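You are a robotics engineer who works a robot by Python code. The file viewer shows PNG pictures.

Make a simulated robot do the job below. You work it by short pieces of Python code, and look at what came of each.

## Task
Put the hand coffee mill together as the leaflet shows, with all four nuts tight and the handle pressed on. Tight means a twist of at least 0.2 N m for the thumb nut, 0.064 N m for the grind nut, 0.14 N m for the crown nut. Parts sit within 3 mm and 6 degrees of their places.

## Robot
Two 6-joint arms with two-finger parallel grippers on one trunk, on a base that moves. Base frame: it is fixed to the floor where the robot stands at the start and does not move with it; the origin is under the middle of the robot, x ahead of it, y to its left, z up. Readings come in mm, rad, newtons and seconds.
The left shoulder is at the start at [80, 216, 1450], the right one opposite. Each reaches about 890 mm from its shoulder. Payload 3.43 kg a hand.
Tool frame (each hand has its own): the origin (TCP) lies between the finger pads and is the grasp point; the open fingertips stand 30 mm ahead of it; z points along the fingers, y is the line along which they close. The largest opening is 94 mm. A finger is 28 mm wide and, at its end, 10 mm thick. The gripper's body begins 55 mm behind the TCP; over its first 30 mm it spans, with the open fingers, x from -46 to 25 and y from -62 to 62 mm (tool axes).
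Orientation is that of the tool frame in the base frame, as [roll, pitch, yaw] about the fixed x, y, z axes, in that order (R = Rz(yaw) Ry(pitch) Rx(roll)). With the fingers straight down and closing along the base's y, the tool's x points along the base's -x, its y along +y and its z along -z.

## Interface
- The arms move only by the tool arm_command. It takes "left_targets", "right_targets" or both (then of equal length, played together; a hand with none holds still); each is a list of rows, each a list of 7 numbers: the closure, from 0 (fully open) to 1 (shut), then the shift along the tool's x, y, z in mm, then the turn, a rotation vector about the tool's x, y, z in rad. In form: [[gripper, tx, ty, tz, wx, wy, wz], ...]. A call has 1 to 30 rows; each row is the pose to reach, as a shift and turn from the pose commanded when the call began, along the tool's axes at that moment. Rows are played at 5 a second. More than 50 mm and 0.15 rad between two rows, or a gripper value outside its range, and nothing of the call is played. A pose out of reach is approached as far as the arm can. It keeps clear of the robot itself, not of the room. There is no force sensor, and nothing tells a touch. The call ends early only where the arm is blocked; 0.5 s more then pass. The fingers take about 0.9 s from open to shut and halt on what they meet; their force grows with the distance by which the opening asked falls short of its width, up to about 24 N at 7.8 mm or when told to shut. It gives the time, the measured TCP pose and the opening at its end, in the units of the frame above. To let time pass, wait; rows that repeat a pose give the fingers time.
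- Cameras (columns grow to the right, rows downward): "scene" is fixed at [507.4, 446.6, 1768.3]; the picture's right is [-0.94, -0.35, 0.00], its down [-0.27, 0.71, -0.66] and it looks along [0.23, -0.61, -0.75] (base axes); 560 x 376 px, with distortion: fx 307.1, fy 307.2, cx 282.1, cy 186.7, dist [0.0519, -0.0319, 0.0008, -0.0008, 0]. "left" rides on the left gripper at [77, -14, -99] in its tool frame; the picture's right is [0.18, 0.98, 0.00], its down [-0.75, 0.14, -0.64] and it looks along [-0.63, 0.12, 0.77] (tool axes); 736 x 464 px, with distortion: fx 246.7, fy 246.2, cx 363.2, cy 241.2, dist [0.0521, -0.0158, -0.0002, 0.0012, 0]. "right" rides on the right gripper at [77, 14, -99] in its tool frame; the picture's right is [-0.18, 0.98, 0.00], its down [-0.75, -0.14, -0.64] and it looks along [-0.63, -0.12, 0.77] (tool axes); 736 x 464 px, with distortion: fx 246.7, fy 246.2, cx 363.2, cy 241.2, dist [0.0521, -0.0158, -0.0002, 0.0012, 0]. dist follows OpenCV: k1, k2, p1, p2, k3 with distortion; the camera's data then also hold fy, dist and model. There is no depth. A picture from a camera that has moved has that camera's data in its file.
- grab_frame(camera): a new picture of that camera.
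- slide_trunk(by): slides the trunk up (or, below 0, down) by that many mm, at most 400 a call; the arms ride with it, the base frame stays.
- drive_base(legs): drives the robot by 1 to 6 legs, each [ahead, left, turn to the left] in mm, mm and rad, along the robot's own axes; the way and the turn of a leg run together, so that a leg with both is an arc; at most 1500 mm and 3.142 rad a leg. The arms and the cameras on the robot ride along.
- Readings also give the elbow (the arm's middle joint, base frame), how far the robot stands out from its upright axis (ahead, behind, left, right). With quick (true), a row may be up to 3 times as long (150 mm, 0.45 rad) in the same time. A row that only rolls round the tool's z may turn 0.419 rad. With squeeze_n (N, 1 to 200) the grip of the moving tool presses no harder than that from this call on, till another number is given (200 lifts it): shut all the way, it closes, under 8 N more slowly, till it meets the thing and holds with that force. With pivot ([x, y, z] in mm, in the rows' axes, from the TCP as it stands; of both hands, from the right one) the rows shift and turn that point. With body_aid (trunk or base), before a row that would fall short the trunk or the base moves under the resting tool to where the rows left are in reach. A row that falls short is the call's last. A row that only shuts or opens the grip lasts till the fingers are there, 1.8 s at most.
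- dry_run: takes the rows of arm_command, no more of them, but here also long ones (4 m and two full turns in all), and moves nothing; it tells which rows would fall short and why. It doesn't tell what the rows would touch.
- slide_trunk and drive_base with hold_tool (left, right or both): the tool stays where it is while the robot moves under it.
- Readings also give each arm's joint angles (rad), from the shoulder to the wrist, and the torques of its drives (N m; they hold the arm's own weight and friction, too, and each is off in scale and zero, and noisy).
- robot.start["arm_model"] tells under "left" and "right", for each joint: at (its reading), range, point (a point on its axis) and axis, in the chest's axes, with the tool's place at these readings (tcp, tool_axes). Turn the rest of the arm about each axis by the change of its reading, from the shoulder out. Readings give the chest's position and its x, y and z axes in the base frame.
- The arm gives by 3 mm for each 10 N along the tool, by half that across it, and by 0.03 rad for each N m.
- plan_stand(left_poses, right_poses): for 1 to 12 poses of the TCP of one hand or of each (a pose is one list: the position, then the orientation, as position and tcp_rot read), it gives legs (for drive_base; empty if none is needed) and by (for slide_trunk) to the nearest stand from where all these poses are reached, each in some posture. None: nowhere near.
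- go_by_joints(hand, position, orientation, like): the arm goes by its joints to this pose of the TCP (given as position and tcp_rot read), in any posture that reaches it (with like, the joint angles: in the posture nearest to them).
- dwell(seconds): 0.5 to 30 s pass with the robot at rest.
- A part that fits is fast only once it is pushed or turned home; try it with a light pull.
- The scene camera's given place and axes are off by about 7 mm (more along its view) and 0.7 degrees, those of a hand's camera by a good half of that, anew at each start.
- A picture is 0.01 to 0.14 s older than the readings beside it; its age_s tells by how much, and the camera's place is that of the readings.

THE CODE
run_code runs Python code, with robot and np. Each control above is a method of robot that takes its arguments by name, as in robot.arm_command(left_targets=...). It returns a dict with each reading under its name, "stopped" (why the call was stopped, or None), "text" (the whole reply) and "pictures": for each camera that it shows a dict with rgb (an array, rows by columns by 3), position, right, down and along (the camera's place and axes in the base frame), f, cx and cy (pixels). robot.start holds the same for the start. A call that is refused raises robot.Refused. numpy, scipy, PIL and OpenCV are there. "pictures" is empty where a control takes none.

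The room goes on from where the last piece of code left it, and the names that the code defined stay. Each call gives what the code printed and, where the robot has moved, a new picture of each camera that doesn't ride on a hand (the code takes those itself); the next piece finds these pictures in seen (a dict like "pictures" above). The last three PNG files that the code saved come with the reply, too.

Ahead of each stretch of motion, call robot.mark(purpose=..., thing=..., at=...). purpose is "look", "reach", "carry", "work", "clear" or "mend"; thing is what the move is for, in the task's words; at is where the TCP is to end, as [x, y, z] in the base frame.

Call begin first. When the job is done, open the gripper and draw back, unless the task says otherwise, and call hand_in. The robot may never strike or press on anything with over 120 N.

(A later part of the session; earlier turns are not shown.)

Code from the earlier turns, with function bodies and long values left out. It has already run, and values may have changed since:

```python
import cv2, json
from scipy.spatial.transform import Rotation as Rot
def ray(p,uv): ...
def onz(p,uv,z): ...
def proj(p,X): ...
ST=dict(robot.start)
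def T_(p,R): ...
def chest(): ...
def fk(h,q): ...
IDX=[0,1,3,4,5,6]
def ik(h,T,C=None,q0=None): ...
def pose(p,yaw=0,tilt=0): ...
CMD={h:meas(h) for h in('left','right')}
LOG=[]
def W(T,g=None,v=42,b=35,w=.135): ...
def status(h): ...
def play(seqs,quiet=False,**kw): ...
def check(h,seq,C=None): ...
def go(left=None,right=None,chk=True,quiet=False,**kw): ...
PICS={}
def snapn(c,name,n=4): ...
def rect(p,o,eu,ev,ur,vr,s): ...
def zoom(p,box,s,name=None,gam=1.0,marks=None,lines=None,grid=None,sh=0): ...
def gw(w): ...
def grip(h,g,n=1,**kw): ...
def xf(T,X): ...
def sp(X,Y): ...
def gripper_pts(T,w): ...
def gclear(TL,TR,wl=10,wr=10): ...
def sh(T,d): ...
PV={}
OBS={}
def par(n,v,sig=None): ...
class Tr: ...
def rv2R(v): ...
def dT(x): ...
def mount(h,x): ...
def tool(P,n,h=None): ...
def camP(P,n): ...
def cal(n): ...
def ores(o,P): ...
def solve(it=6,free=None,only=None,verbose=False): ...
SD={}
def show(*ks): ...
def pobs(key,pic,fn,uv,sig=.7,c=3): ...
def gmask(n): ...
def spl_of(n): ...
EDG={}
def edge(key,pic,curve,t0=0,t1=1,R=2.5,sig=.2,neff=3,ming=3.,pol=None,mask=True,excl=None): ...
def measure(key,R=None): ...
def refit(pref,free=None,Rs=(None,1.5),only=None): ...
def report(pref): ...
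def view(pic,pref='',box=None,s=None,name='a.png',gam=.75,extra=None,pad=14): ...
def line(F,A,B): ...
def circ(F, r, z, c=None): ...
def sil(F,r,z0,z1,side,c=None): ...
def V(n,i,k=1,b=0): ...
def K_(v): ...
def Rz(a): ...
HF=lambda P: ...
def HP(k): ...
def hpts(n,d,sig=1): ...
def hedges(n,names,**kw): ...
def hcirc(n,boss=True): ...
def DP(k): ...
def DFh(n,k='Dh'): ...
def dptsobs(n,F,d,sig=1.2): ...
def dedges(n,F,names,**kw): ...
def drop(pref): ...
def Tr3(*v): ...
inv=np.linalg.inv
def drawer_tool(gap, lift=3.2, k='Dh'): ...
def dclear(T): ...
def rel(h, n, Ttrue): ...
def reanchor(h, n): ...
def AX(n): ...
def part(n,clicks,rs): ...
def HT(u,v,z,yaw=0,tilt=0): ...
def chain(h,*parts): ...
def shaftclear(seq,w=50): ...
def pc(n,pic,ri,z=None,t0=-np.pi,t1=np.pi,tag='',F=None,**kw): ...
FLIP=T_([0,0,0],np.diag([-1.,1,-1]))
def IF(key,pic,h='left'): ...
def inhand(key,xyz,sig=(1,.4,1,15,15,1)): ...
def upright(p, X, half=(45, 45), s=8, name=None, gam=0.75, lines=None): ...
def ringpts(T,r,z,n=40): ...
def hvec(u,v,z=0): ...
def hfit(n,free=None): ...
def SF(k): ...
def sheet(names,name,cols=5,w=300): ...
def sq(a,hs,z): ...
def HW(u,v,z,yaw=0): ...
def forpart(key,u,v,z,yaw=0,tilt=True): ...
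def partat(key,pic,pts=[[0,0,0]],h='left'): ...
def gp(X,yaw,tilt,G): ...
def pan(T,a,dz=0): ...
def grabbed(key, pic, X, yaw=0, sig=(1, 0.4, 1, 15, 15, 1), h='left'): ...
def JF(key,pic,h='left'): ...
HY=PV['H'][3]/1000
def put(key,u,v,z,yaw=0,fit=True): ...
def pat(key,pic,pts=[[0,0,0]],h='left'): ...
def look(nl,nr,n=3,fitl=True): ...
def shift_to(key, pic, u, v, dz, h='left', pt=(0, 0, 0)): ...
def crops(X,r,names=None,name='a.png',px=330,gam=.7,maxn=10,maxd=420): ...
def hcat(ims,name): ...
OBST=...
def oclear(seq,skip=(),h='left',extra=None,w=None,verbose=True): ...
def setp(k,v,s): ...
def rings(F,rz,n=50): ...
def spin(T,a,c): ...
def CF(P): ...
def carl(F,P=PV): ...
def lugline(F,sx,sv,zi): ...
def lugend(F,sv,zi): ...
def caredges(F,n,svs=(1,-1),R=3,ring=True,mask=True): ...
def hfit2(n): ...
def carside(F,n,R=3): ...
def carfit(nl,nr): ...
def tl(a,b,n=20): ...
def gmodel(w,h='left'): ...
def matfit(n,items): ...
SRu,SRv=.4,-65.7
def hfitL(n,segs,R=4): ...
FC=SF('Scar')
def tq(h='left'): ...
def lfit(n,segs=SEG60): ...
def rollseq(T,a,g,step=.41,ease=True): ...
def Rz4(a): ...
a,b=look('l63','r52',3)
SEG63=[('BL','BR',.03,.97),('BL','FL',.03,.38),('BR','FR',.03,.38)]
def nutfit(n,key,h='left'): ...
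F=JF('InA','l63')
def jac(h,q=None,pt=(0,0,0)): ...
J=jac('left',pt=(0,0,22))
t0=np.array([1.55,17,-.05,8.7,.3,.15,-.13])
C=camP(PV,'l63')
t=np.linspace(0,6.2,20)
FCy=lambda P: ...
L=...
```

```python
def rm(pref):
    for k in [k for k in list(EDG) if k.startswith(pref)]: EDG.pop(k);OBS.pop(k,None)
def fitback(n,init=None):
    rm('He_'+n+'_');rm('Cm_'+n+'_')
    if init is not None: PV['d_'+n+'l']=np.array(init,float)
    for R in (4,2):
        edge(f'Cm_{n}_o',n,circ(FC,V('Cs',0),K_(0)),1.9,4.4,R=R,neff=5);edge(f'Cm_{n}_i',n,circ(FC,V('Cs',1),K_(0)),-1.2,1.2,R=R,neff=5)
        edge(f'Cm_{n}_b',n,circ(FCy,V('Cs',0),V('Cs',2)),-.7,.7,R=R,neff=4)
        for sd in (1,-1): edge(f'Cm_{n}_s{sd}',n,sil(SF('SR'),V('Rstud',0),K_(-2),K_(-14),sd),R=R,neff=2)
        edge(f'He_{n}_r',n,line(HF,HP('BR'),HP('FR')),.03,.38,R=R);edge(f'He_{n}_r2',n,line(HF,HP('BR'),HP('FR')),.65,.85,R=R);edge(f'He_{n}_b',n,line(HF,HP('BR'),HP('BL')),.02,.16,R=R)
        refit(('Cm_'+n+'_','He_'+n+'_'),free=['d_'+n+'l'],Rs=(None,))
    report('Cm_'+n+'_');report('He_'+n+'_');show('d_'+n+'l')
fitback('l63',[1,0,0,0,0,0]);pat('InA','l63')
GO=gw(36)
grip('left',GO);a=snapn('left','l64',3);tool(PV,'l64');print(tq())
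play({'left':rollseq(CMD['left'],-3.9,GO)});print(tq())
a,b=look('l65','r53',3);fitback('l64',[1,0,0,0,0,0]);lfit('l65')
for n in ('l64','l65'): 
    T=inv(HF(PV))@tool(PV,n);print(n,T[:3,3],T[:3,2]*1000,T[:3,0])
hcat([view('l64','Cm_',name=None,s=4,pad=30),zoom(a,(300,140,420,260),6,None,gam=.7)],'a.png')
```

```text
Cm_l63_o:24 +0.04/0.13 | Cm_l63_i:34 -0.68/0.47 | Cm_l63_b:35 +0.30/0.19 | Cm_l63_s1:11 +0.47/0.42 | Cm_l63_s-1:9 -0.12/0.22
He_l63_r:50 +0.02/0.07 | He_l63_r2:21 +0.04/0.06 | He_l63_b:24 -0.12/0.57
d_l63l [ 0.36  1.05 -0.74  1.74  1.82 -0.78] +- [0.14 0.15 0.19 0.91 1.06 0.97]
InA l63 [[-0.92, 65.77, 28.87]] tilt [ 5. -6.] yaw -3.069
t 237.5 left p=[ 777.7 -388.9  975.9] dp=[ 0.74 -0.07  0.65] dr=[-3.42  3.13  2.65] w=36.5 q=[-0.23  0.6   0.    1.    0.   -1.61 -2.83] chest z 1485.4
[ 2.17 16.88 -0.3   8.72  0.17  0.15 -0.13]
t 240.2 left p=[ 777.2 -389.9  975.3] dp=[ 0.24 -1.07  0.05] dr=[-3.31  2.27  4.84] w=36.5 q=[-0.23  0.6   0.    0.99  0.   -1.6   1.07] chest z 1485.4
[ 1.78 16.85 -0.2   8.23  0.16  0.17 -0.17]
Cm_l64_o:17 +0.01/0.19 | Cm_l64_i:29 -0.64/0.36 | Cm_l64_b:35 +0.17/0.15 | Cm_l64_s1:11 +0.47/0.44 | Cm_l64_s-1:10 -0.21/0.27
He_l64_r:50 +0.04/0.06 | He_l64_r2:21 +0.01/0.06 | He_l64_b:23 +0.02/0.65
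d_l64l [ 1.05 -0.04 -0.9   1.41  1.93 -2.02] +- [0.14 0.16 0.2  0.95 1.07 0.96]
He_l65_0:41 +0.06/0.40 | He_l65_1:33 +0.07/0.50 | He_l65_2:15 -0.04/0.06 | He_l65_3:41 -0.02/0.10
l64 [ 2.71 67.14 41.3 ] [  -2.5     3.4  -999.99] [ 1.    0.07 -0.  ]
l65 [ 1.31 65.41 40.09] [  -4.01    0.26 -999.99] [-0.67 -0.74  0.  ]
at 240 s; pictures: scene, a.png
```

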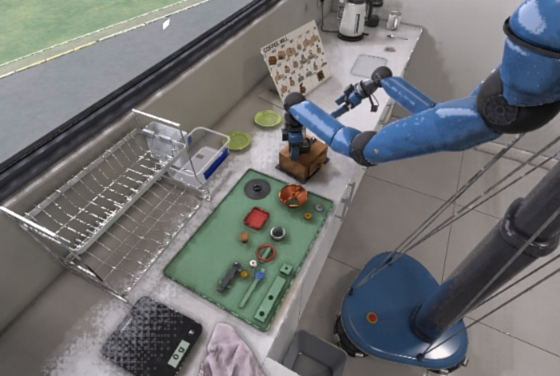

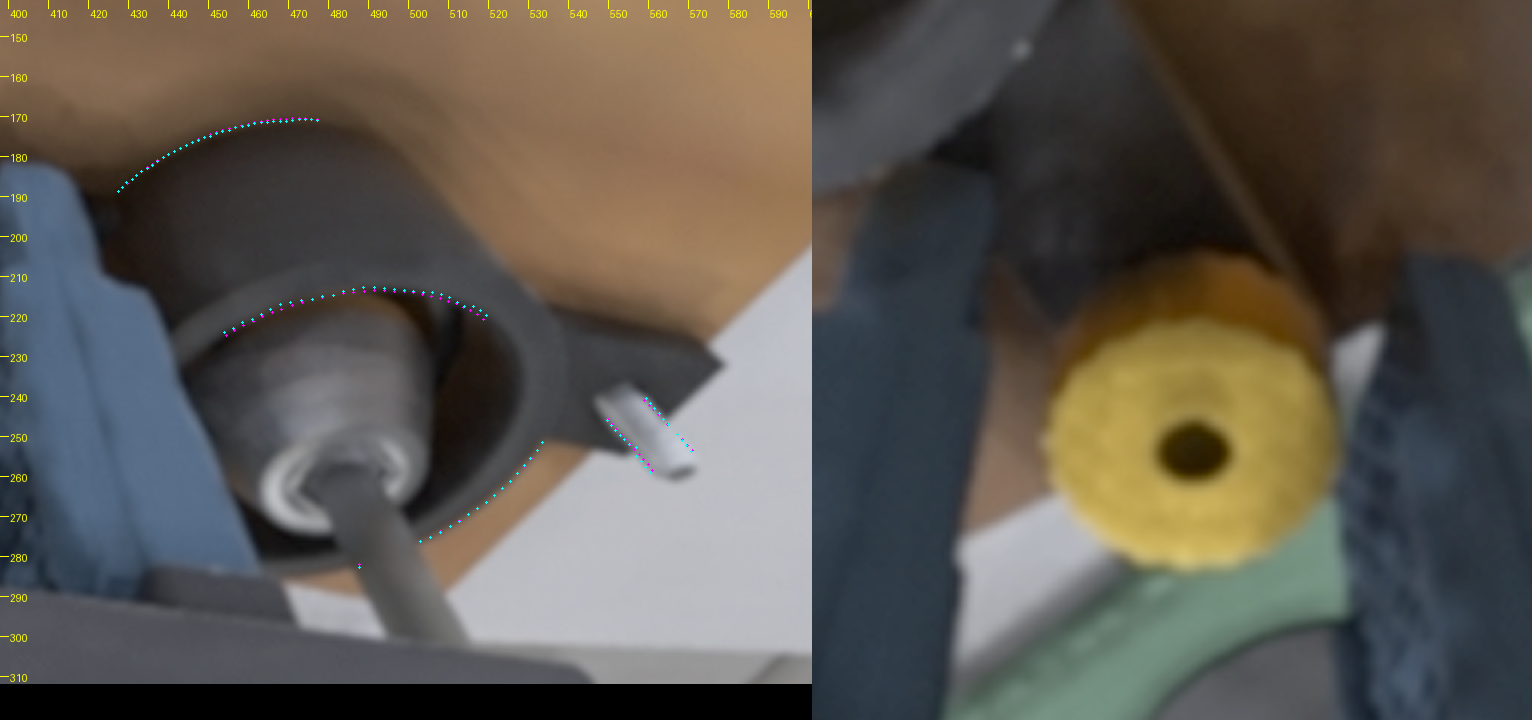

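```python
def nut_in_tool(n,z0=13.,zs=2.,rk='RnutA',h='left'):
    key='Nt_'+n;setp(key,[0,0,z0],[3,3,zs]);F=lambda P:tool(P,n,h)@T_(P[key],np.eye(3))@FLIP
    for R in (5,2):
        edge(f'Nt_{n}_h',n,circ(F,V(rk,1),K_(0)),-np.pi,np.pi,R=R,mask=False,neff=4);edge(f'Nt_{n}_o',n,circ(F,V(rk,0),K_(0)),1.7,4.6,R=R,mask=False,neff=4)
        solve(free=[key])
    edge(f'Nt_{n}_n',n,circ(F,V(rk,0),K_(0)),-1.2,1.2,R=1.5,mask=False,neff=3);solve(free=[key])
    return PV[key].copy()
for n in ('l64','l65'): print(n,nut_in_tool(n),SD['Nt_'+n]);report('Nt_'+n)
hcat([view(n,'Nt_',name=None,s=9) for n in ('l64','l65')],'a.png')
A=nut_in_tool('l64',12.3,.01);B=nut_in_tool('l65',12.3,.01)
R2=Rz(3.9)[:2,:2];c=np.linalg.solve(np.eye(2)-R2,B[:2]-R2@A[:2]);print(A,B,'axis',c,'off',B[:2]-c)
Ta,Tb=[inv(HF(PV))@tool(PV,n) for n in ('l64','l65')]
print('by housing fits',np.linalg.solve(Ta[:2,:2]-Tb[:2,:2],Tb[:2,3]-Ta[:2,3]),xf(Ta,A),xf(Tb,B))
```

```text
l64 [-0.35 -0.83 12.51] [0.53 0.15 0.78]
Nt_l64_o:20 +0.20/1.19 | Nt_l64_n:14 -0.11/0.73
l65 [-0.65  1.4  12.27] [0.28 0.08 0.43]
Nt_l65_h:22 -0.17/0.12 | Nt_l65_o:41 -0.04/0.58 | Nt_l65_n:38 +0.11/0.34
[-0.14 -1.14 12.3 ] [-0.67  1.41 12.3 ] axis [0.1  0.24] off [-0.77  1.16]
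by housing fits [-1.09  0.5 ] [[ 2.46 68.31 29.01]] [[ 0.67 66.86 27.79]]
at 240 s; pictures: a.png
```

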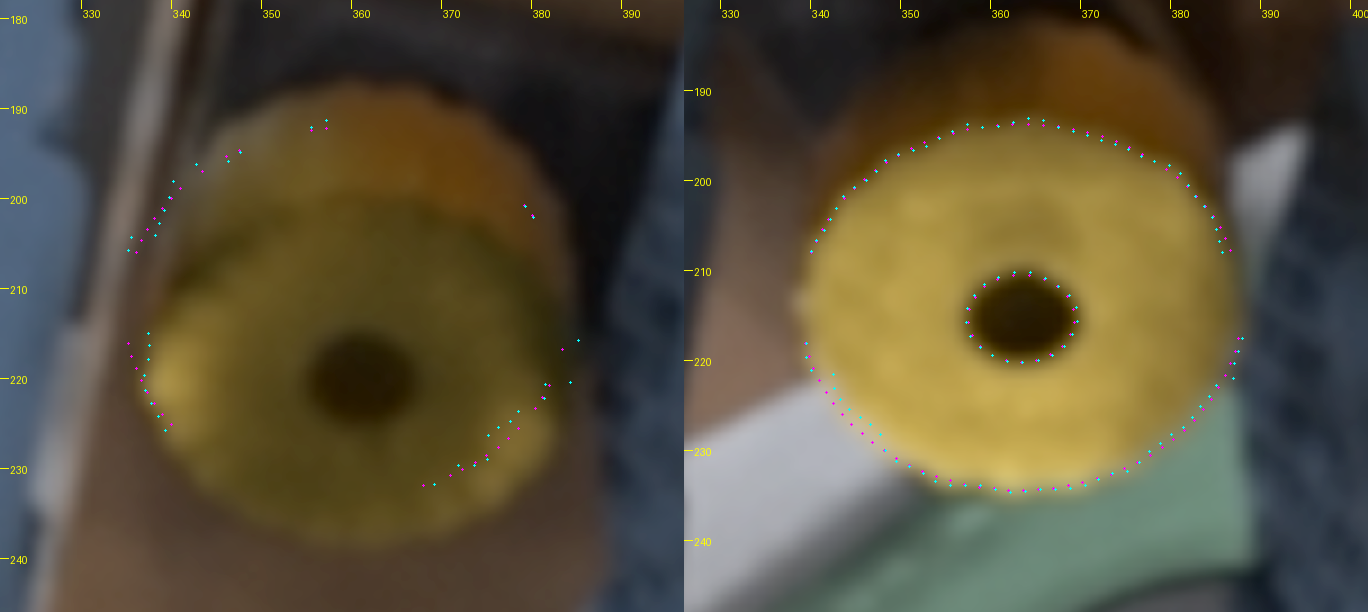

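```python
def hole_px(n,c=(361,213),rad=16):
    g=cv2.GaussianBlur(PICS[n]['rgb'][...,:2].astype(np.float32).sum(2),(0,0),2.2);dog=g-cv2.GaussianBlur(g,(0,0),6)
    yy,xx=np.mgrid[:g.shape[0],:g.shape[1]];dog[(xx-c[0])**2+(yy-c[1])**2>rad**2]=1e9;j=np.unravel_index(np.argmin(dog),g.shape);return np.array([j[1],j[0]],float)
def px_to_tool(n,uv,z,h='left'):
    o,v=ray(cal(n),uv);Ti=inv(tool(PV,n,h));o=xf(Ti,o)[0];v=Ti[:3,:3]@v;return o+v*(z-o[2])/v[2]
def nut_in_tool(n,z0=13.,zs=2.,rk='RnutA',h='left',uv=None):
    X=px_to_tool(n,hole_px(n) if uv is None else uv,z0,h)
    key='Nt_'+n;setp(key,X,[3,3,zs]);F=lambda P:tool(P,n,h)@T_(P[key],np.eye(3))@FLIP
    for R in (2.5,1.5):
        edge(f'Nt_{n}_h',n,circ(F,V(rk,1),K_(0)),-np.pi,np.pi,R=R,mask=False,neff=8,ming=1.);edge(f'Nt_{n}_o',n,circ(F,V(rk,0),K_(0)),1.7,4.6,R=R,mask=False,neff=4,ming=1.5);edge(f'Nt_{n}_n',n,circ(F,V(rk,0),K_(0)),-1.2,1.2,R=R,mask=False,neff=3,ming=1.5)
        solve(free=[key])
    return PV[key].copy()
for n in ('l60','l62','l63','l64','l65'): print(n,nut_in_tool(n),SD['Nt_'+n])
A=nut_in_tool('l64',12.3,.01);B=nut_in_tool('l65',12.3,.01)
hcat([view(n,'Nt_',name=None,s=9) for n in ('l64','l65')],'a.png')
c=np.linalg.solve(np.eye(2)-R2,B[:2]-R2@A[:2]);c2=np.linalg.solve(np.eye(2)-R2.T,B[:2]-R2.T@A[:2]);print(A,B,'axis',c,c2,'off',B[:2]-c,xf(Ta,A),xf(Tb,B))
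```

```text
l60 [-0.05 -0.13 14.71] [0.32 0.08 0.48]
l62 [-0.54  0.01 15.48] [0.34 0.09 0.52]
l63 [-0.53 -0.06 15.46] [0.33 0.08 0.51]
l64 [-3.96  0.72 12.43] [0.3  0.07 0.43]
l65 [-0.53  1.38 12.11] [0.28 0.07 0.42]
[-3.86  0.71 12.3 ] [-0.66  1.4  12.3 ] axis [-2.12  0.42] [-2.4  1.7] off [1.46 0.98] [[-1.12 66.19 29.01]] [[ 0.66 66.85 27.79]]
at 240 s; pictures: a.png
```

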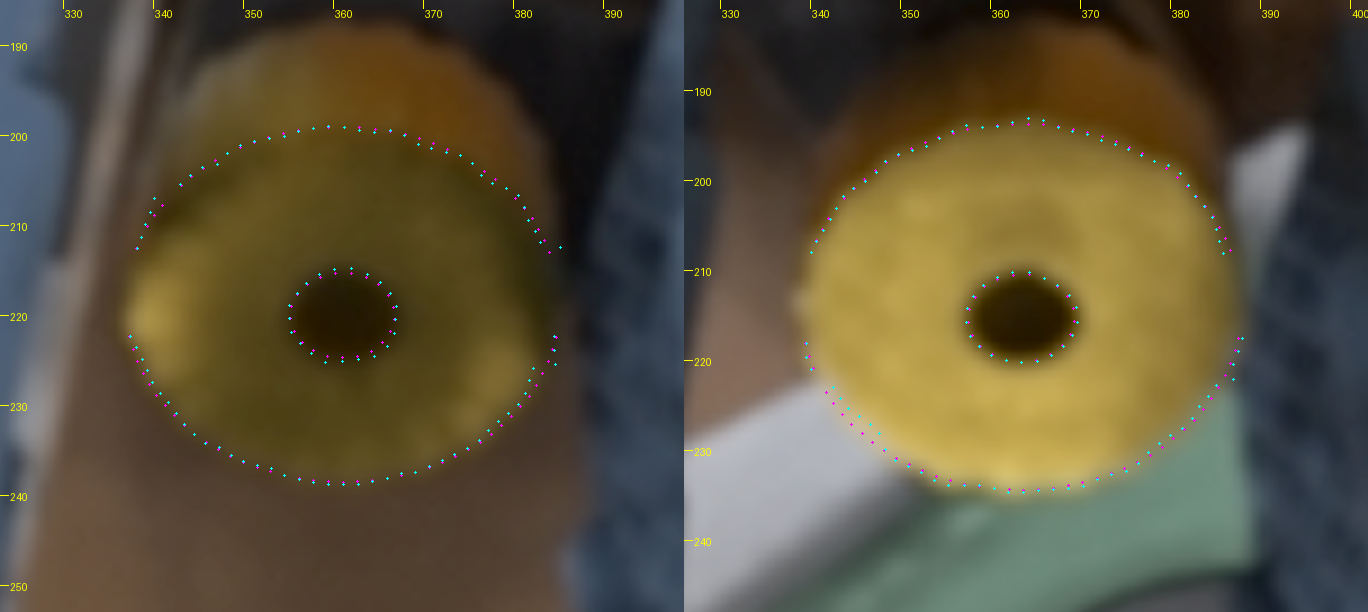

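```python
AXC=np.array([-2.0,.3])
for n in ('r51','r53'): hfit(n)
hcat([upright(cal(n),xf(HF(PV),[.5,65.6,20])[0],(18,18),14) for n in ('r51','r52','r53')],'a.png')
```

```text
at 240 s; pictures: a.png
```

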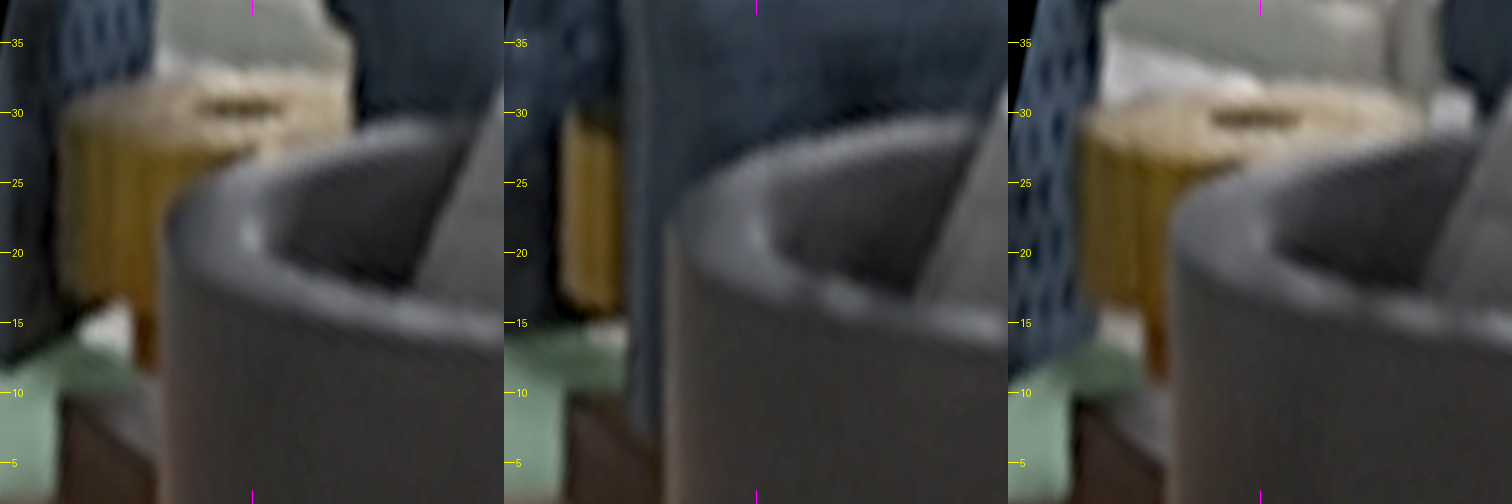

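```python
def side(h='left'):
    J=jac(h,pt=(0,0,22));t=tq(h);sg=np.array([.8,1,1,.8,.15,.15,.05])[IDX]
    f=np.linalg.lstsq(-J.T[IDX][:,:3]/sg[:,None],(t-T0Q)[IDX]/sg,rcond=None)[0];return (HF(PV)[:3,:3].T@f).round(1)
T0Q=np.array([1.85,16.8,-.15,8.6,.17,.13,-.14])
d=B[:2]-AXC
T1=CMD['left']@Tr3(d[0],d[1],-2.0)
play({'left':[(T1,GO)]*2+[(T1,1.0)]+rollseq(T1,3.9,1.0)});print(tq(),side())
play({'left':[(CMD['left'],GO)]+rollseq(CMD['left'],-3.9,GO)},quiet=True)
a,b=look('l66','r54',3);hfit('r54');print(nut_in_tool('l66',14,2),show('d_r54r'))
hcat([upright(cal(n),xf(HF(PV),[.5,65.6,20])[0],(18,18),14) for n in ('r53','r54')],'a.png')
```

```text
t 243.8 left p=[ 777.1 -388.2  975.9] dp=[ 1.84  0.32 -1.36] dr=[-7.01  2.03 -3.35] w=23.7 q=[-0.23  0.59  0.    1.02  0.   -1.61 -2.83] chest z 1485.7
[ 2.85 17.59 -0.07  8.42 -0.27 -0.28 -0.11] [ 1.3 -2.3 -2.4]
d_r54r [0.55 0.   0.28 0.29 0.86 0.01] +- [0.31 0.29 0.42 1.27 1.11 1.22]
[-2.38 -0.19 15.23] None
at 247 s; pictures: scene, a.png
```

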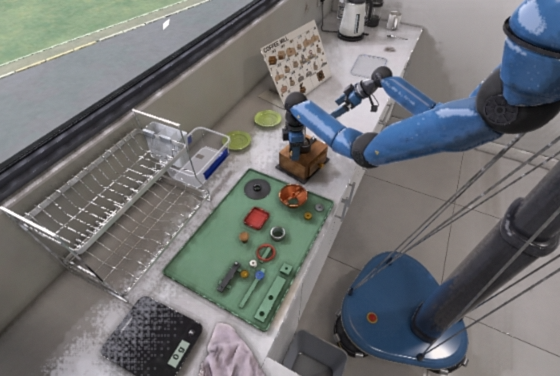

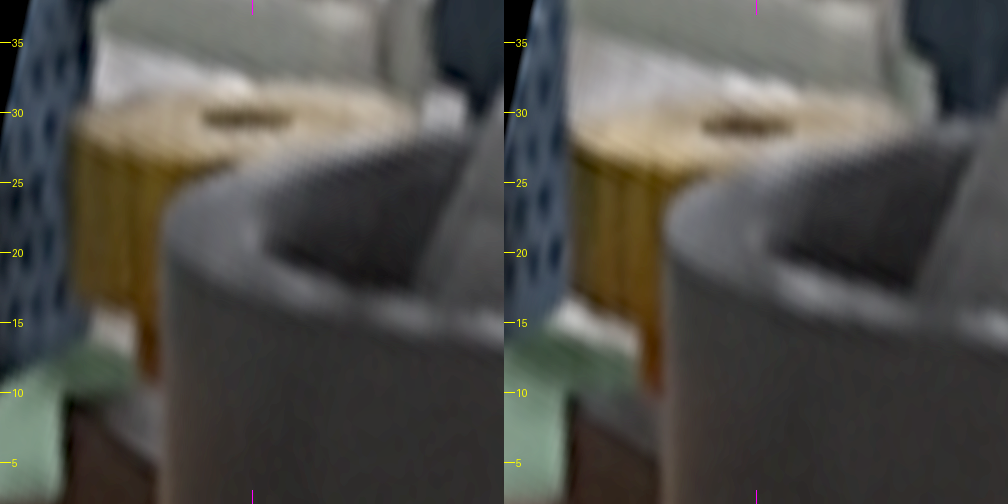

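```python
def nut_h(n,u,v,z0,rng=2.0):
    p=cal(n);X=xf(HF(PV),[u,v,z0])[0];o=np.array(p['position']);d=X-o;d[2]=0;d/=np.linalg.norm(d);r=np.cross(d,[0,0,1.])
    im=rect(p,X,r,np.array([0,0,-1.]),(-2,2),(-4,4),20).astype(float)[...,:2].sum(2).mean(1)
    g=cv2.GaussianBlur(im[:,None],(0,0),5)[:,0]-cv2.GaussianBlur(im[:,None],(0,0),22)[:,0];zz=z0+4-np.arange(len(g))/20
    g[np.abs(zz-z0)>rng]=1e9;return zz[np.argmin(g)]
print([round(nut_h(n,0,65.6,29.5),2) for n in ('r51','r53','r54')])
NR=[55];NL=[67]
def nr(): NR[0]+=1;return f'r{NR[0]-1}'
def nl(): NL[0]+=1;return f'l{NL[0]-1}'
hcur=nut_h('r54',0,65.6,29.5)
for k in range(3):
    play({'left':[(CMD['left'],1.0)]+rollseq(CMD['left'],3.9,1.0)},quiet=True);t=tq();print(ST['time'],t,side(),ST['left_width'])
    if abs(t[6]+.13)>.13: print('torque!');break
    play({'left':[(CMD['left'],GO)]+rollseq(CMD['left'],-3.9,GO)},quiet=True)
    n=nr();snapn('right',n,4);tool(PV,n);hfit(n);hcur=nut_h(n,0,65.6,hcur-.6);print(n,round(hcur,2),PV['d_'+n+'r'])
m=nl();snapn('left',m,3);tool(PV,m);print(nut_in_tool(m,16.5,2))
hcat([upright(cal(x),xf(HF(PV),[.5,65.6,20])[0],(18,18),14) for x in ('r54',n)],'a.png')
```

```text
[np.float64(30.3), np.float64(29.55), np.float64(29.05)]
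250.5 [ 2.77 17.45  0.07  9.42 -0.32 -0.12 -0.1 ] [ 0.6 -2.3 -2.7] 23.7
r55 28.45 [ 0.66  0.2   0.22  0.02  0.61 -0.64]
257.0 [ 2.34 16.8  -0.53  7.99 -0.3  -0.41 -0.14] [ 1.8 -2.4 -1.5] 23.7
r56 27.85 [ 0.64  0.03  0.31  0.25  0.65 -0.38]
264.2 [ 2.3  19.26  0.02 10.25  0.27  0.09 -0.03] [ 0.2  0.2 -4.9] 23.5
r57 27.2 [ 0.52 -0.    0.32  0.26  0.57 -0.15]
[-1.56 -0.39 18.19]
at 268 s; pictures: scene, a.png
```

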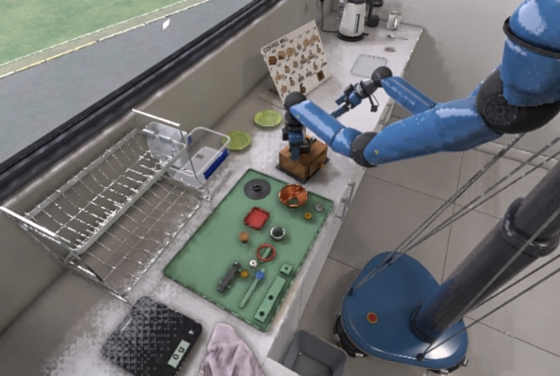

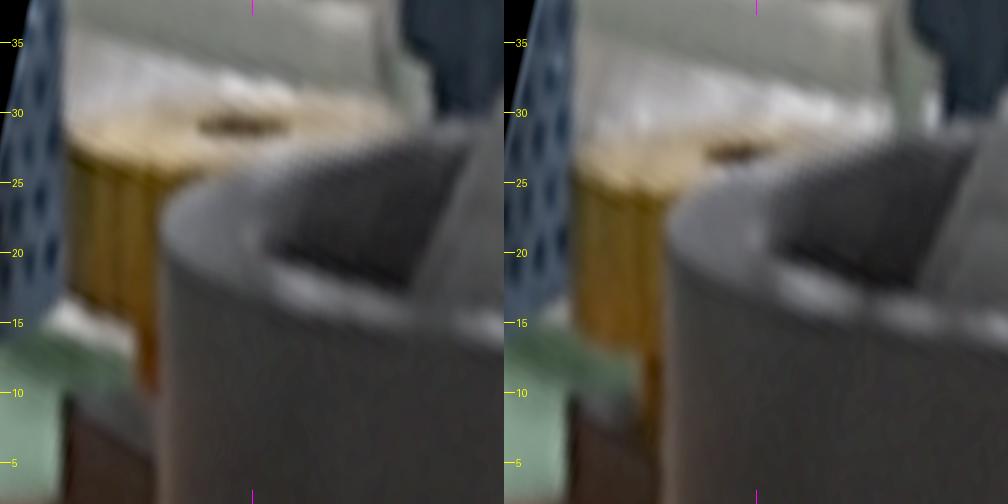

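```python
T1=CMD['left']@Tr3(0,0,1.5)
play({'left':[(T1,GO),(T1,1.0)]+rollseq(T1,3.9,1.0)},quiet=True,squeeze_n=15);t=tq();print(ST['time'],t,side(),ST['left_width'])
if abs(t[6]+.12)<.14:
    play({'left':[(CMD['left'],GO)]+rollseq(CMD['left'],-3.9,GO)},quiet=True)
    n=nr();snapn('right',n,4);tool(PV,n);hfit(n);hcur=nut_h(n,-.7,65.6,hcur-.6);print(n,round(hcur,2),PV['d_'+n+'r'])
    play({'left':[(CMD['left'],1.0)]+rollseq(CMD['left'],1.95,1.0)},quiet=True);t=tq();print(ST['time'],t,side(),ST['left_width'])
    if abs(t[6]+.12)<.14:
        play({'left':rollseq(CMD['left'],1.95,1.0)},quiet=True);t=tq();print(ST['time'],t,side(),ST['left_width'])
n=nr();snapn('right',n,4);tool(PV,n);hfit(n);print(n,PV['d_'+n+'r'],status('left'))
hcat([upright(cal(x),xf(HF(PV),[.5,65.6,20])[0],(18,18),14) for x in ('r57','r58',n)],'a.png')
```

```text
271.7 [ 1.47 15.99 -0.01  8.45  0.11 -0.65 -0.17] [ 3.3 -0.9 -2. ] 23.6
r58 26.65 [ 0.13  0.09 -0.03  0.17  0.66  0.12]
277.4 [ 1.63 18.34 -0.11  9.17  0.14  0.06 -0.29] [ 0.3 -0.1 -2.7] 23.8
r59 [ 0.17  0.04 -0.08  0.1   0.52  0.11] left p=[ 776.1 -388.1  974.6] dp=[ 0.84  0.41 -1.16] dr=[-0.94 -0.31  3.64] w=23.8 q=[-0.24  0.59  0.    1.02 -0.   -1.61 -0.87]
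at 277 s; pictures: scene, a.png
```

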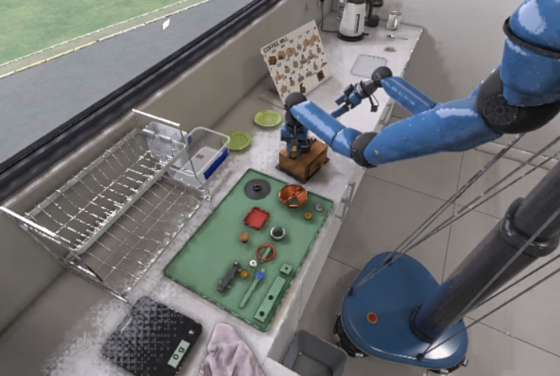

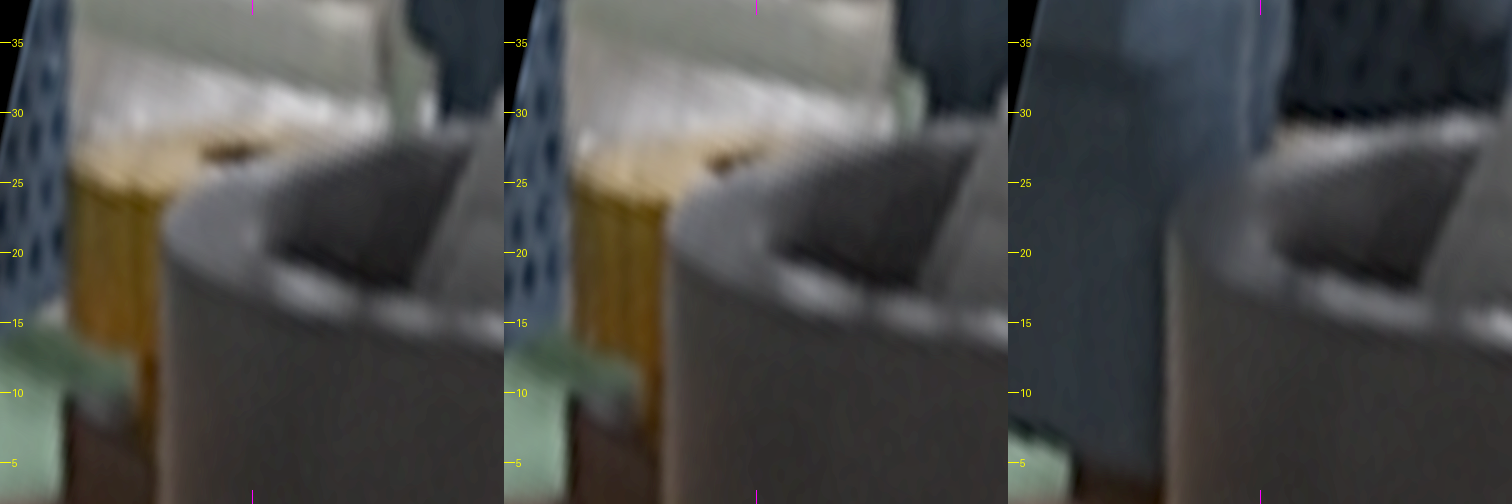

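```python
ims=[]
def nutcrop(n): return zoom(PICS[n],(330,172,395,240),6,None,gam=.6,sh=.6)
m=nl();snapn('left',m,3);ims.append(nutcrop(m))
for k in range(3):
    play({'left':rollseq(CMD['left'],.39,1.0)},quiet=True);t=tq();print(ST['time'],t,side(),ST['left_width'],ST['left_joint angles'][6])
    m=nl();snapn('left',m,3);ims.append(nutcrop(m))
    if t[6]<-.47: break
hcat(ims,'a.png')
n=nr();snapn('right',n,3);tool(PV,n);hfit(n);print(n,PV['d_'+n+'r'],status('left'))
```

```text
278.2 [ 1.5  16.02 -0.16  7.64  0.35 -0.41 -0.26] [ 2.5  0.2 -0.2] 23.9 -1.265
279.2 [ 0.88 15.87 -0.22  7.08  0.46 -0.29 -0.24] [2.1 0.9 1.1] 25.0 -1.653
279.9 [ 2.7  16.26 -0.58  7.19 -0.01 -0.56 -0.13] [ 2.7 -1.6 -0.6] 24.9 -2.046
r60 [ 0.34  0.58  0.14 -0.07  0.97 -0.25] left p=[ 775.6 -388.6  974.2] dp=[ 0.34 -0.09 -1.56] dr=[-3.47 -3.5   0.64] w=24.9 q=[-0.24  0.59  0.    1.02 -0.   -1.61 -2.05]
at 280 s; pictures: scene, a.png
```

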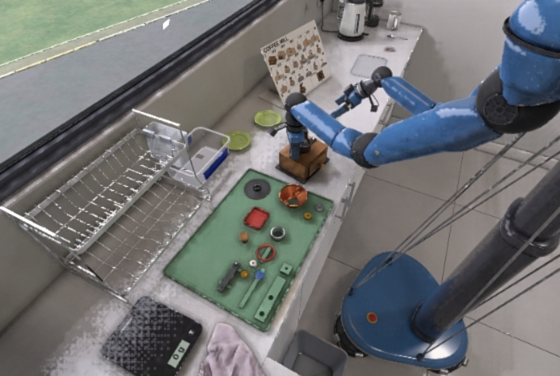

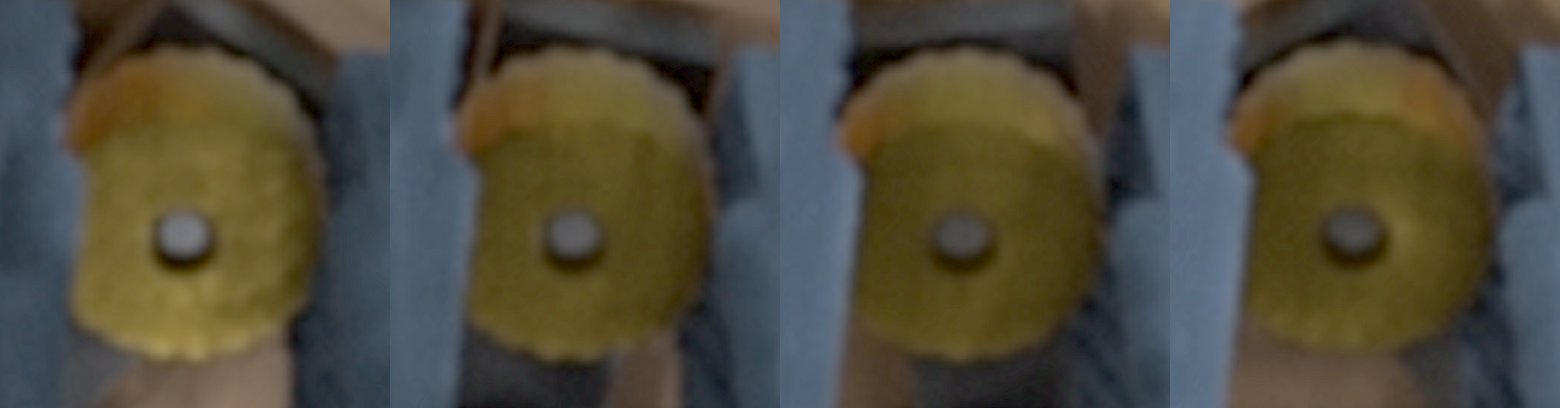

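```python
ims=[]
play({'left':[(CMD['left'],1.0)]},quiet=True,squeeze_n=200);print(ST['time'],tq(),ST['left_width'])
m=nl();snapn('left',m,3);ims.append(nutcrop(m))
for k in range(3):
    play({'left':rollseq(CMD['left'],.29,1.0)},quiet=True);t=tq();print(ST['time'],t,side(),ST['left_width'],ST['left_joint angles'][6],status('left'))
    m=nl();snapn('left',m,3);ims.append(nutcrop(m))
hcat(ims,'a.png')
n=nr();snapn('right',n,3);tool(PV,n);hfit(n);print(n,PV['d_'+n+'r'])
q7=[(l['st']['time'],l['st']['left_joint torques'][6]) for l in LOG if l['st']['time']>140];print(np.mean([x[1] for x in q7 if x[0]<272]),np.std([x[1] for x in q7 if x[0]<272]),len(q7))
```

```text
280.4 [ 2.64 16.75 -0.51  7.92 -0.14 -0.6  -0.1 ] 24.6
281.0 [ 2.39 14.82 -0.71  7.93 -0.02 -0.53 -0.38] [ 2.6 -1.5  0.4] 23.5 -2.328 left p=[ 776.2 -388.2  974.1] dp=[ 0.94  0.31 -1.66] dr=[-7.56 -4.86 10.63] w=23.5 q=[-0.23  0.59  0.    1.02  0.   -1.61 -2.33]
281.5 [ 1.32 15.66 -0.02  7.28  0.07 -0.95 -0.5 ] [ 4.5 -1.3 -1.5] 23.5 -2.616 left p=[ 776.1 -388.3  974.1] dp=[ 0.84  0.21 -1.66] dr=[-4.65 -5.43  9.63] w=23.5 q=[-0.24  0.59  0.    1.02 -0.   -1.61 -2.62]
282.1 [ 1.64 16.01 -0.3   8.02  0.23 -0.67 -0.51] [ 3.5 -0.6 -1.6] 23.5 -2.902 left p=[ 775.5 -387.6  975.6] dp=[ 0.24  0.91 -0.16] dr=[-5.81 -4.68 15.63] w=23.5 q=[-0.24  0.59  0.    1.03 -0.   -1.61 -2.9 ]
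r61 [ 0.1  -0.   -0.03  0.6   0.96 -0.29]
-0.10166666666666667 0.05292814836066806 57
at 282 s; pictures: scene, a.png
```

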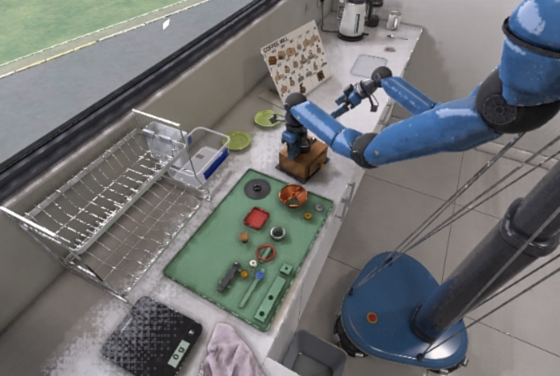

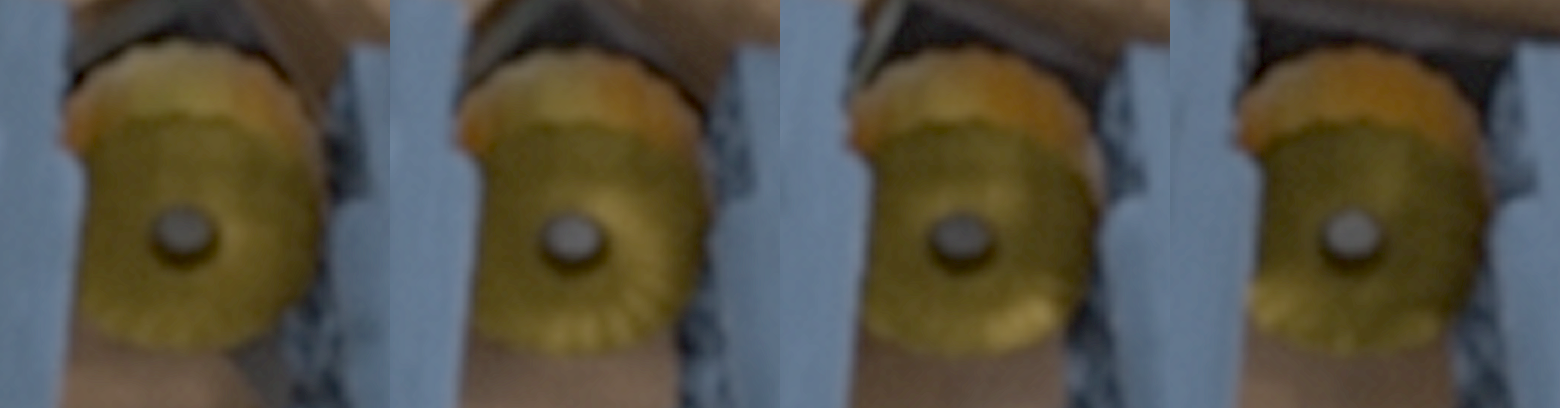

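```python
rm('C_nutB');print(NL,NR)
for n in ('l66','l67'): tool(PV,n);lfit(n)
X0=np.array([651,-194,869.7]);n='l60'
print(onz(cal('l60'),[987/1.6,270/1.6],869.7))
setp('PnutB',onz(cal('l60'),[987/1.6,270/1.6],869.7),[3,3,.4]);setp('RnutB',PV['RnutA'],[.1,.1])
setp('Pgrind',[624.1,-244,862.5],[3,3,2]);setp('Rgrind',[15,4],[2,1.5])
for n in ('l60','l65','l66'):
    pc('nutB',n,0,R=3,t0=1.4,t1=4.9);pc('nutB',n,1,R=2)
for n in ('l60','l56','l53','l55'):
    pc('grind',n,0,R=3,t0=1.4,t1=4.9);pc('grind',n,1,R=2.5,t0=-1.6,t1=1.6)
refit(('C_nutB','C_grind'),free=['PnutB','Pgrind','Rgrind'],Rs=(None,2,1.5));show('PnutB','Pgrind','Rgrind');report('C_nutB');report('C_grind')
hcat([view('l60','C_nutB',name=None,s=9),view('l56','C_grind',name=None,s=7),view('l55','C_grind',name=None,s=7),view('l60','C_grind',name=None,s=7)],'a.png')
OBST['nutL']=(*OBST['studL'][:2],13,961);OBST.pop('studL')
for yq in (2.95,1.5,0,-1.5,-2.9):
    T=HT(SRu,SRv,934.9+44,-.785+yq-HY);q,e=ik('left',T,q0=[-.45,.8,0,.8,0,-1.6,yq]);print(q,round(e,1),round(gclear(T,CMD['right'])));oclear([(T,gw(36))],skip=('studR',))
```

```text
[76] [62]
He_l66_0:42 -0.02/0.34 | He_l66_1:29 +0.14/0.49 | He_l66_2:15 -0.07/0.04 | He_l66_3:42 -0.01/0.08
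He_l67_0:42 +0.01/0.30 | He_l67_1:32 +0.05/0.62 | He_l67_2:16 -0.02/0.05 | He_l67_3:40 -0.02/0.07
[ 650.16 -187.46  869.7 ]
PnutB [ 651.13 -187.05  868.87] +- [0.12 0.42 0.34]
Pgrind [ 623.86 -244.89  862.45] +- [0.04 0.05 0.08]
Rgrind [15.5   4.48] +- [0.06 0.06]
C_nutB_l60_0:33 +0.06/0.13 | C_nutB_l60_1:14 +0.23/0.26 | C_nutB_l65_0:35 +0.04/0.24 | C_nutB_l65_1:15 +0.20/0.30 | C_nutB_l66_0:35 +0.30/0.21 | C_nutB_l66_1:15 +0.17/0.18
C_grind_l60_0:39 +0.03/0.29 | C_grind_l60_1:13 -0.23/0.25 | C_grind_l56_0:46 -0.20/0.37 | C_grind_l56_1:12 -0.10/0.25 | C_grind_l53_0:36 +0.06/0.38 | C_grind_l53_1:11 +0.02/0.14 | C_grind_l55_0:43 +0.00/0.46 | C_grind_l55_1:12 +0.31/0.25
[-0.45  0.81  0.    0.62 -0.   -1.44  2.95] 0.0 51
1 rows {'mcar': (5.6, 0), 'shaft': (12.0, 0), 'housing': (14.0, 0)}
[-0.45  0.81  0.    0.62 -0.   -1.44  1.5 ] 0.0 22
1 rows {'shaft': (11.4, 0), 'mcar': (13.5, 0), 'housing': (14.0, 0)}
[-0.45  0.81  0.    0.62 -0.   -1.44  0.  ] 0.0 55
1 rows {'mcar': (4.6, 0), 'shaft': (8.1, 0), 'housing': (14.0, 0)}
[-0.45  0.81  0.    0.62 -0.   -1.44 -1.5 ] 0.0 67
1 rows {'shaft': (10.6, 0), 'housing': (14.0, 0), 'mcar': (17.4, 0)}
[-0.45  0.81  0.    0.62 -0.   -1.44 -2.9 ] 0.0 55
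1 rows {'mcar': (6.5, 0), 'shaft': (12.4, 0), 'housing': (14.0, 0)}
at 282 s; pictures: a.png
```

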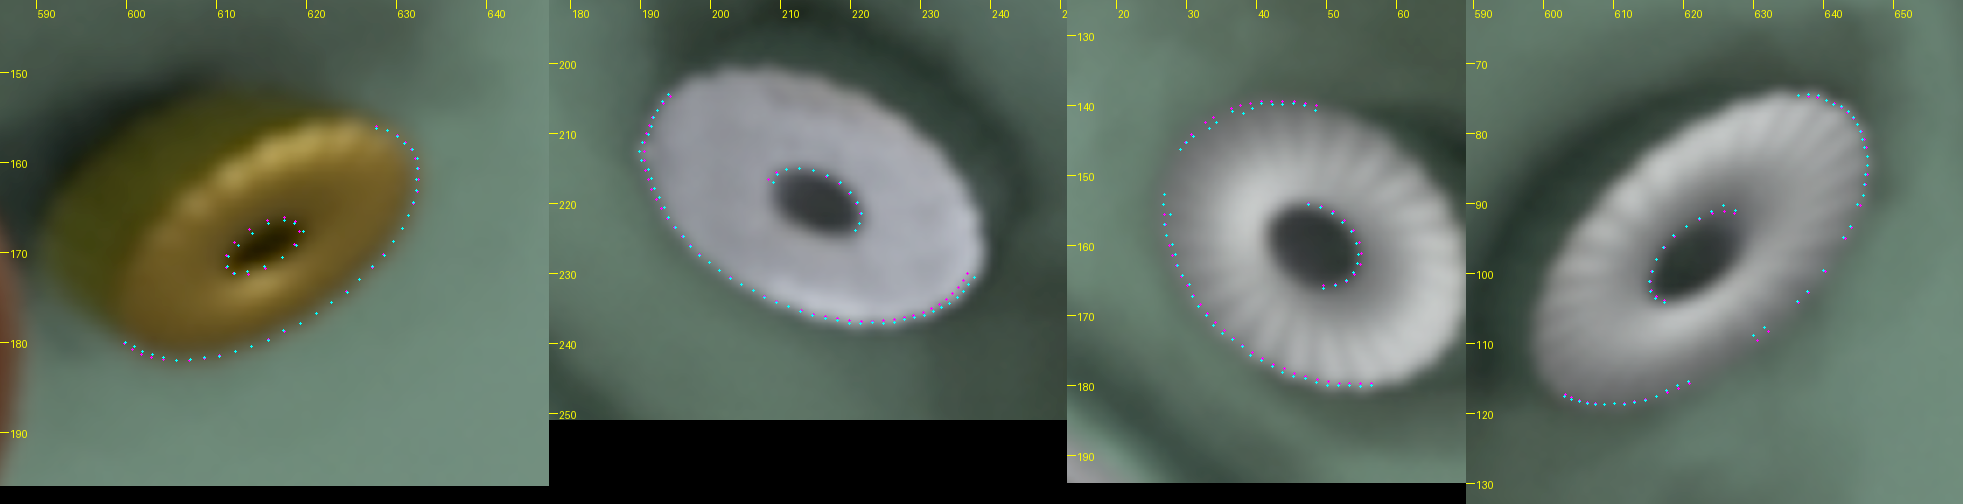

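```python
def gclear2(TL,TR,wl=36,wr=94):
    from scipy.spatial import cKDTree
    return cKDTree(xf(TR,gmodel(wr,'right'))).query(xf(TL,gmodel(wl)))[0].min()
print([round(gclear2(HT(SRu,SRv,934.9+44,-.785+yq-HY),CMD['right'])) for yq in np.arange(2.9,-3,-.4)])
PV['PnutB']=np.array([650.6,-187.3,869.6]);OBST['nutB']=(650.6,-187.3,13,869.6)
GN=np.array([AXC[0],0,17.5]);YN=-.6
Tn=gp(PV['PnutB'],YN,0,GN);Th=sh(Tn,[0,0,34])
T0=CMD['left'].copy();y0=np.arctan2(-T0[1,0],-T0[0,0]);y0=y0-2*np.pi if y0>0 else y0;print(y0)
wl=[W(sh(T0,[0,0,34]),v=20,b=12),W(pose([770,-320,1015],y0+.75),b=50,w=.148),W(pose([700,-230,975],-1.45),g=gw(38),b=40,w=.148),W(sh(Th,[0,0,14]),b=12,w=.148),W(Th,g=gw(38),v=14)]
s=chain('left',(GO,1),wl);print(check('left',s));oclear(s);oclear([(Tn,gw(38))])
robot.mark(purpose='reach',thing='second thumb nut',at=[float(x) for x in Tn[:3,3]])
assert check('left',s)[0]<1 and oclear(s,verbose=False)>3
play({'left':s})
m=nl();a=snapn('left',m,3);tool(PV,m);n=nr();snapn('right',n,4);tool(PV,n);hfit(n);print(m,n,nut_h(n,-1.2,65.6,26.3))
zoom(a,(0,0,736,464),1.6,'a.png',gam=.7,lines=[proj(cal(m),l) for l in rings(AX('PnutB'),((12.9,0),(12.9,-13)))])
upright(cal(n),xf(HF(PV),[.5,65.6,20])[0],(18,18),14,'b.png')
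```

```text
[51, 60, 46, 32, 32, 46, 54, 55, 52, 57, 58, 59, 56, 52, 55]
-3.4892304706288124
(np.float64(3.4511960279878744e-11), 23, array([ 0.06, -0.02,  0.  ,  1.71,  0.  , -1.7 , -0.32]))
24 rows {'mcar': (3.8, 0), 'nutL': (4.9, 0), 'housing': (10.7, 0), 'shaft': (13.2, 0), 'hopper': (22.3, 20), 'nutB': (22.3, 23)}
1 rows {'nutB': (6.0, 0), 'grind': (17.8, 0)}
t 287.5 left p=[ 647.1 -183.3  920.2] dp=[-1.85  2.87 -0.9 ] dr=[-3.27 -0.19  1.4 ] w=37.5 q=[ 0.07 -0.02  0.    1.72  0.   -1.7  -0.33] chest z 1485.2
l76 r62 26.5
at 288 s; pictures: scene, a.png, b.png
```

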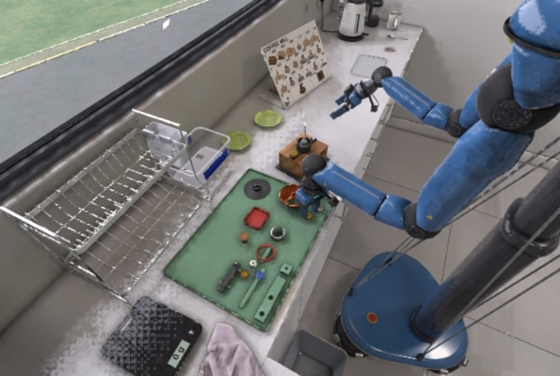

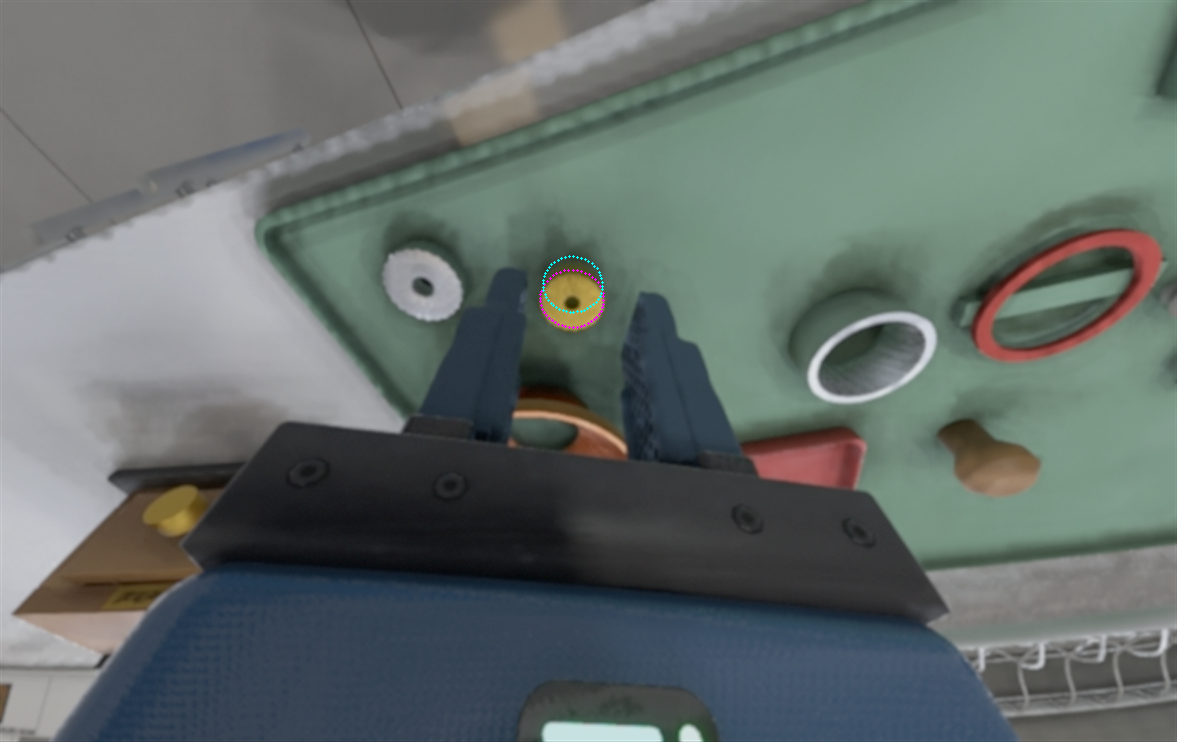

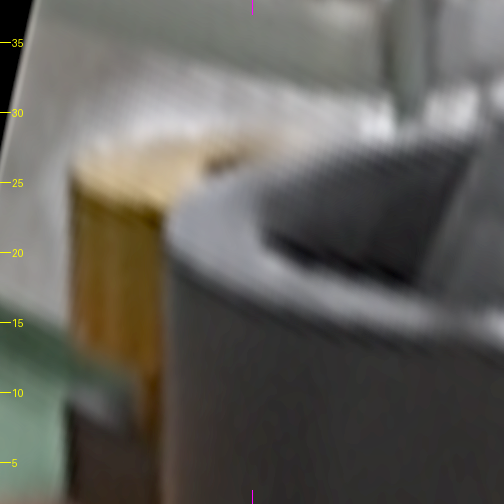

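```python
matfit('l76',('ring','gasket','grind'))
pc('nutB','l76',0,R=4,t0=1.3,t1=5);pc('nutB','l76',1,R=3);setp('PnutB',PV['PnutB'],[2,2,.15])
refit('C_nutB_l76',free=['PnutB'],only=lambda k:'l76' in k);show('PnutB');report('C_nutB_l76')
reanchor('left','l76')
Tn=gp(PV['PnutB'],YN,0,GN)
go(left=[W(sh(Tn,[0,0,8]),g=gw(37),v=13,b=3),W(Tn,g=gw(35),v=6)])
m=nl();a=snapn('left',m,3);tool(PV,m);matfit(m,('ring','grind','nutB'));print(m,xf(inv(tool(PV,m)),PV['PnutB']),nut_in_tool(m,17.5,2))
```

```text
d_l76l [-0.84 -1.16  0.13 -2.66  1.39 -0.1 ] +- [0.1  0.1  0.1  0.75 1.28 0.5 ]
C_ring_l76_0:50 -0.29/0.13 | C_ring_l76_1:50 +0.39/0.09
C_gasket_l76_0:50 +0.13/0.34 | C_gasket_l76_1:50 -0.35/0.35
C_grind_l76_0:35 -0.03/0.26 | C_grind_l76_1:27 +0.28/0.25
PnutB [ 651.51 -189.21  869.59] +- [0.1  0.07 0.15]
C_nutB_l76_0:44 +0.00/0.16 | C_nutB_l76_1:18 +0.15/0.09
t 289.3 left p=[ 651.  -189.1  886.7] dp=[ 1.14 -1.02 -0.39] dr=[-2.14  1.47 -2.59] w=35.7 q=[ 0.05  0.    0.    1.59  0.   -1.59 -0.32] chest z 1485.2
d_l77l [-0.03 -0.32 -0.46 -0.39 -0.36 -1.25] +- [0.07 0.05 0.07 0.67 1.36 0.57]
C_ring_l77_0:50 +0.11/0.13 | C_ring_l77_1:50 +0.12/0.09
C_grind_l77_0:36 -0.07/0.30 | C_grind_l77_1:32 +0.21/0.27
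C_nutB_l77_0:41 -0.06/0.16 | C_nutB_l77_1:22 -0.06/0.11
l77 [[ 0.26  0.72 17.12]] [-0.46  0.83 18.02]
at 289 s; pictures: scene
```

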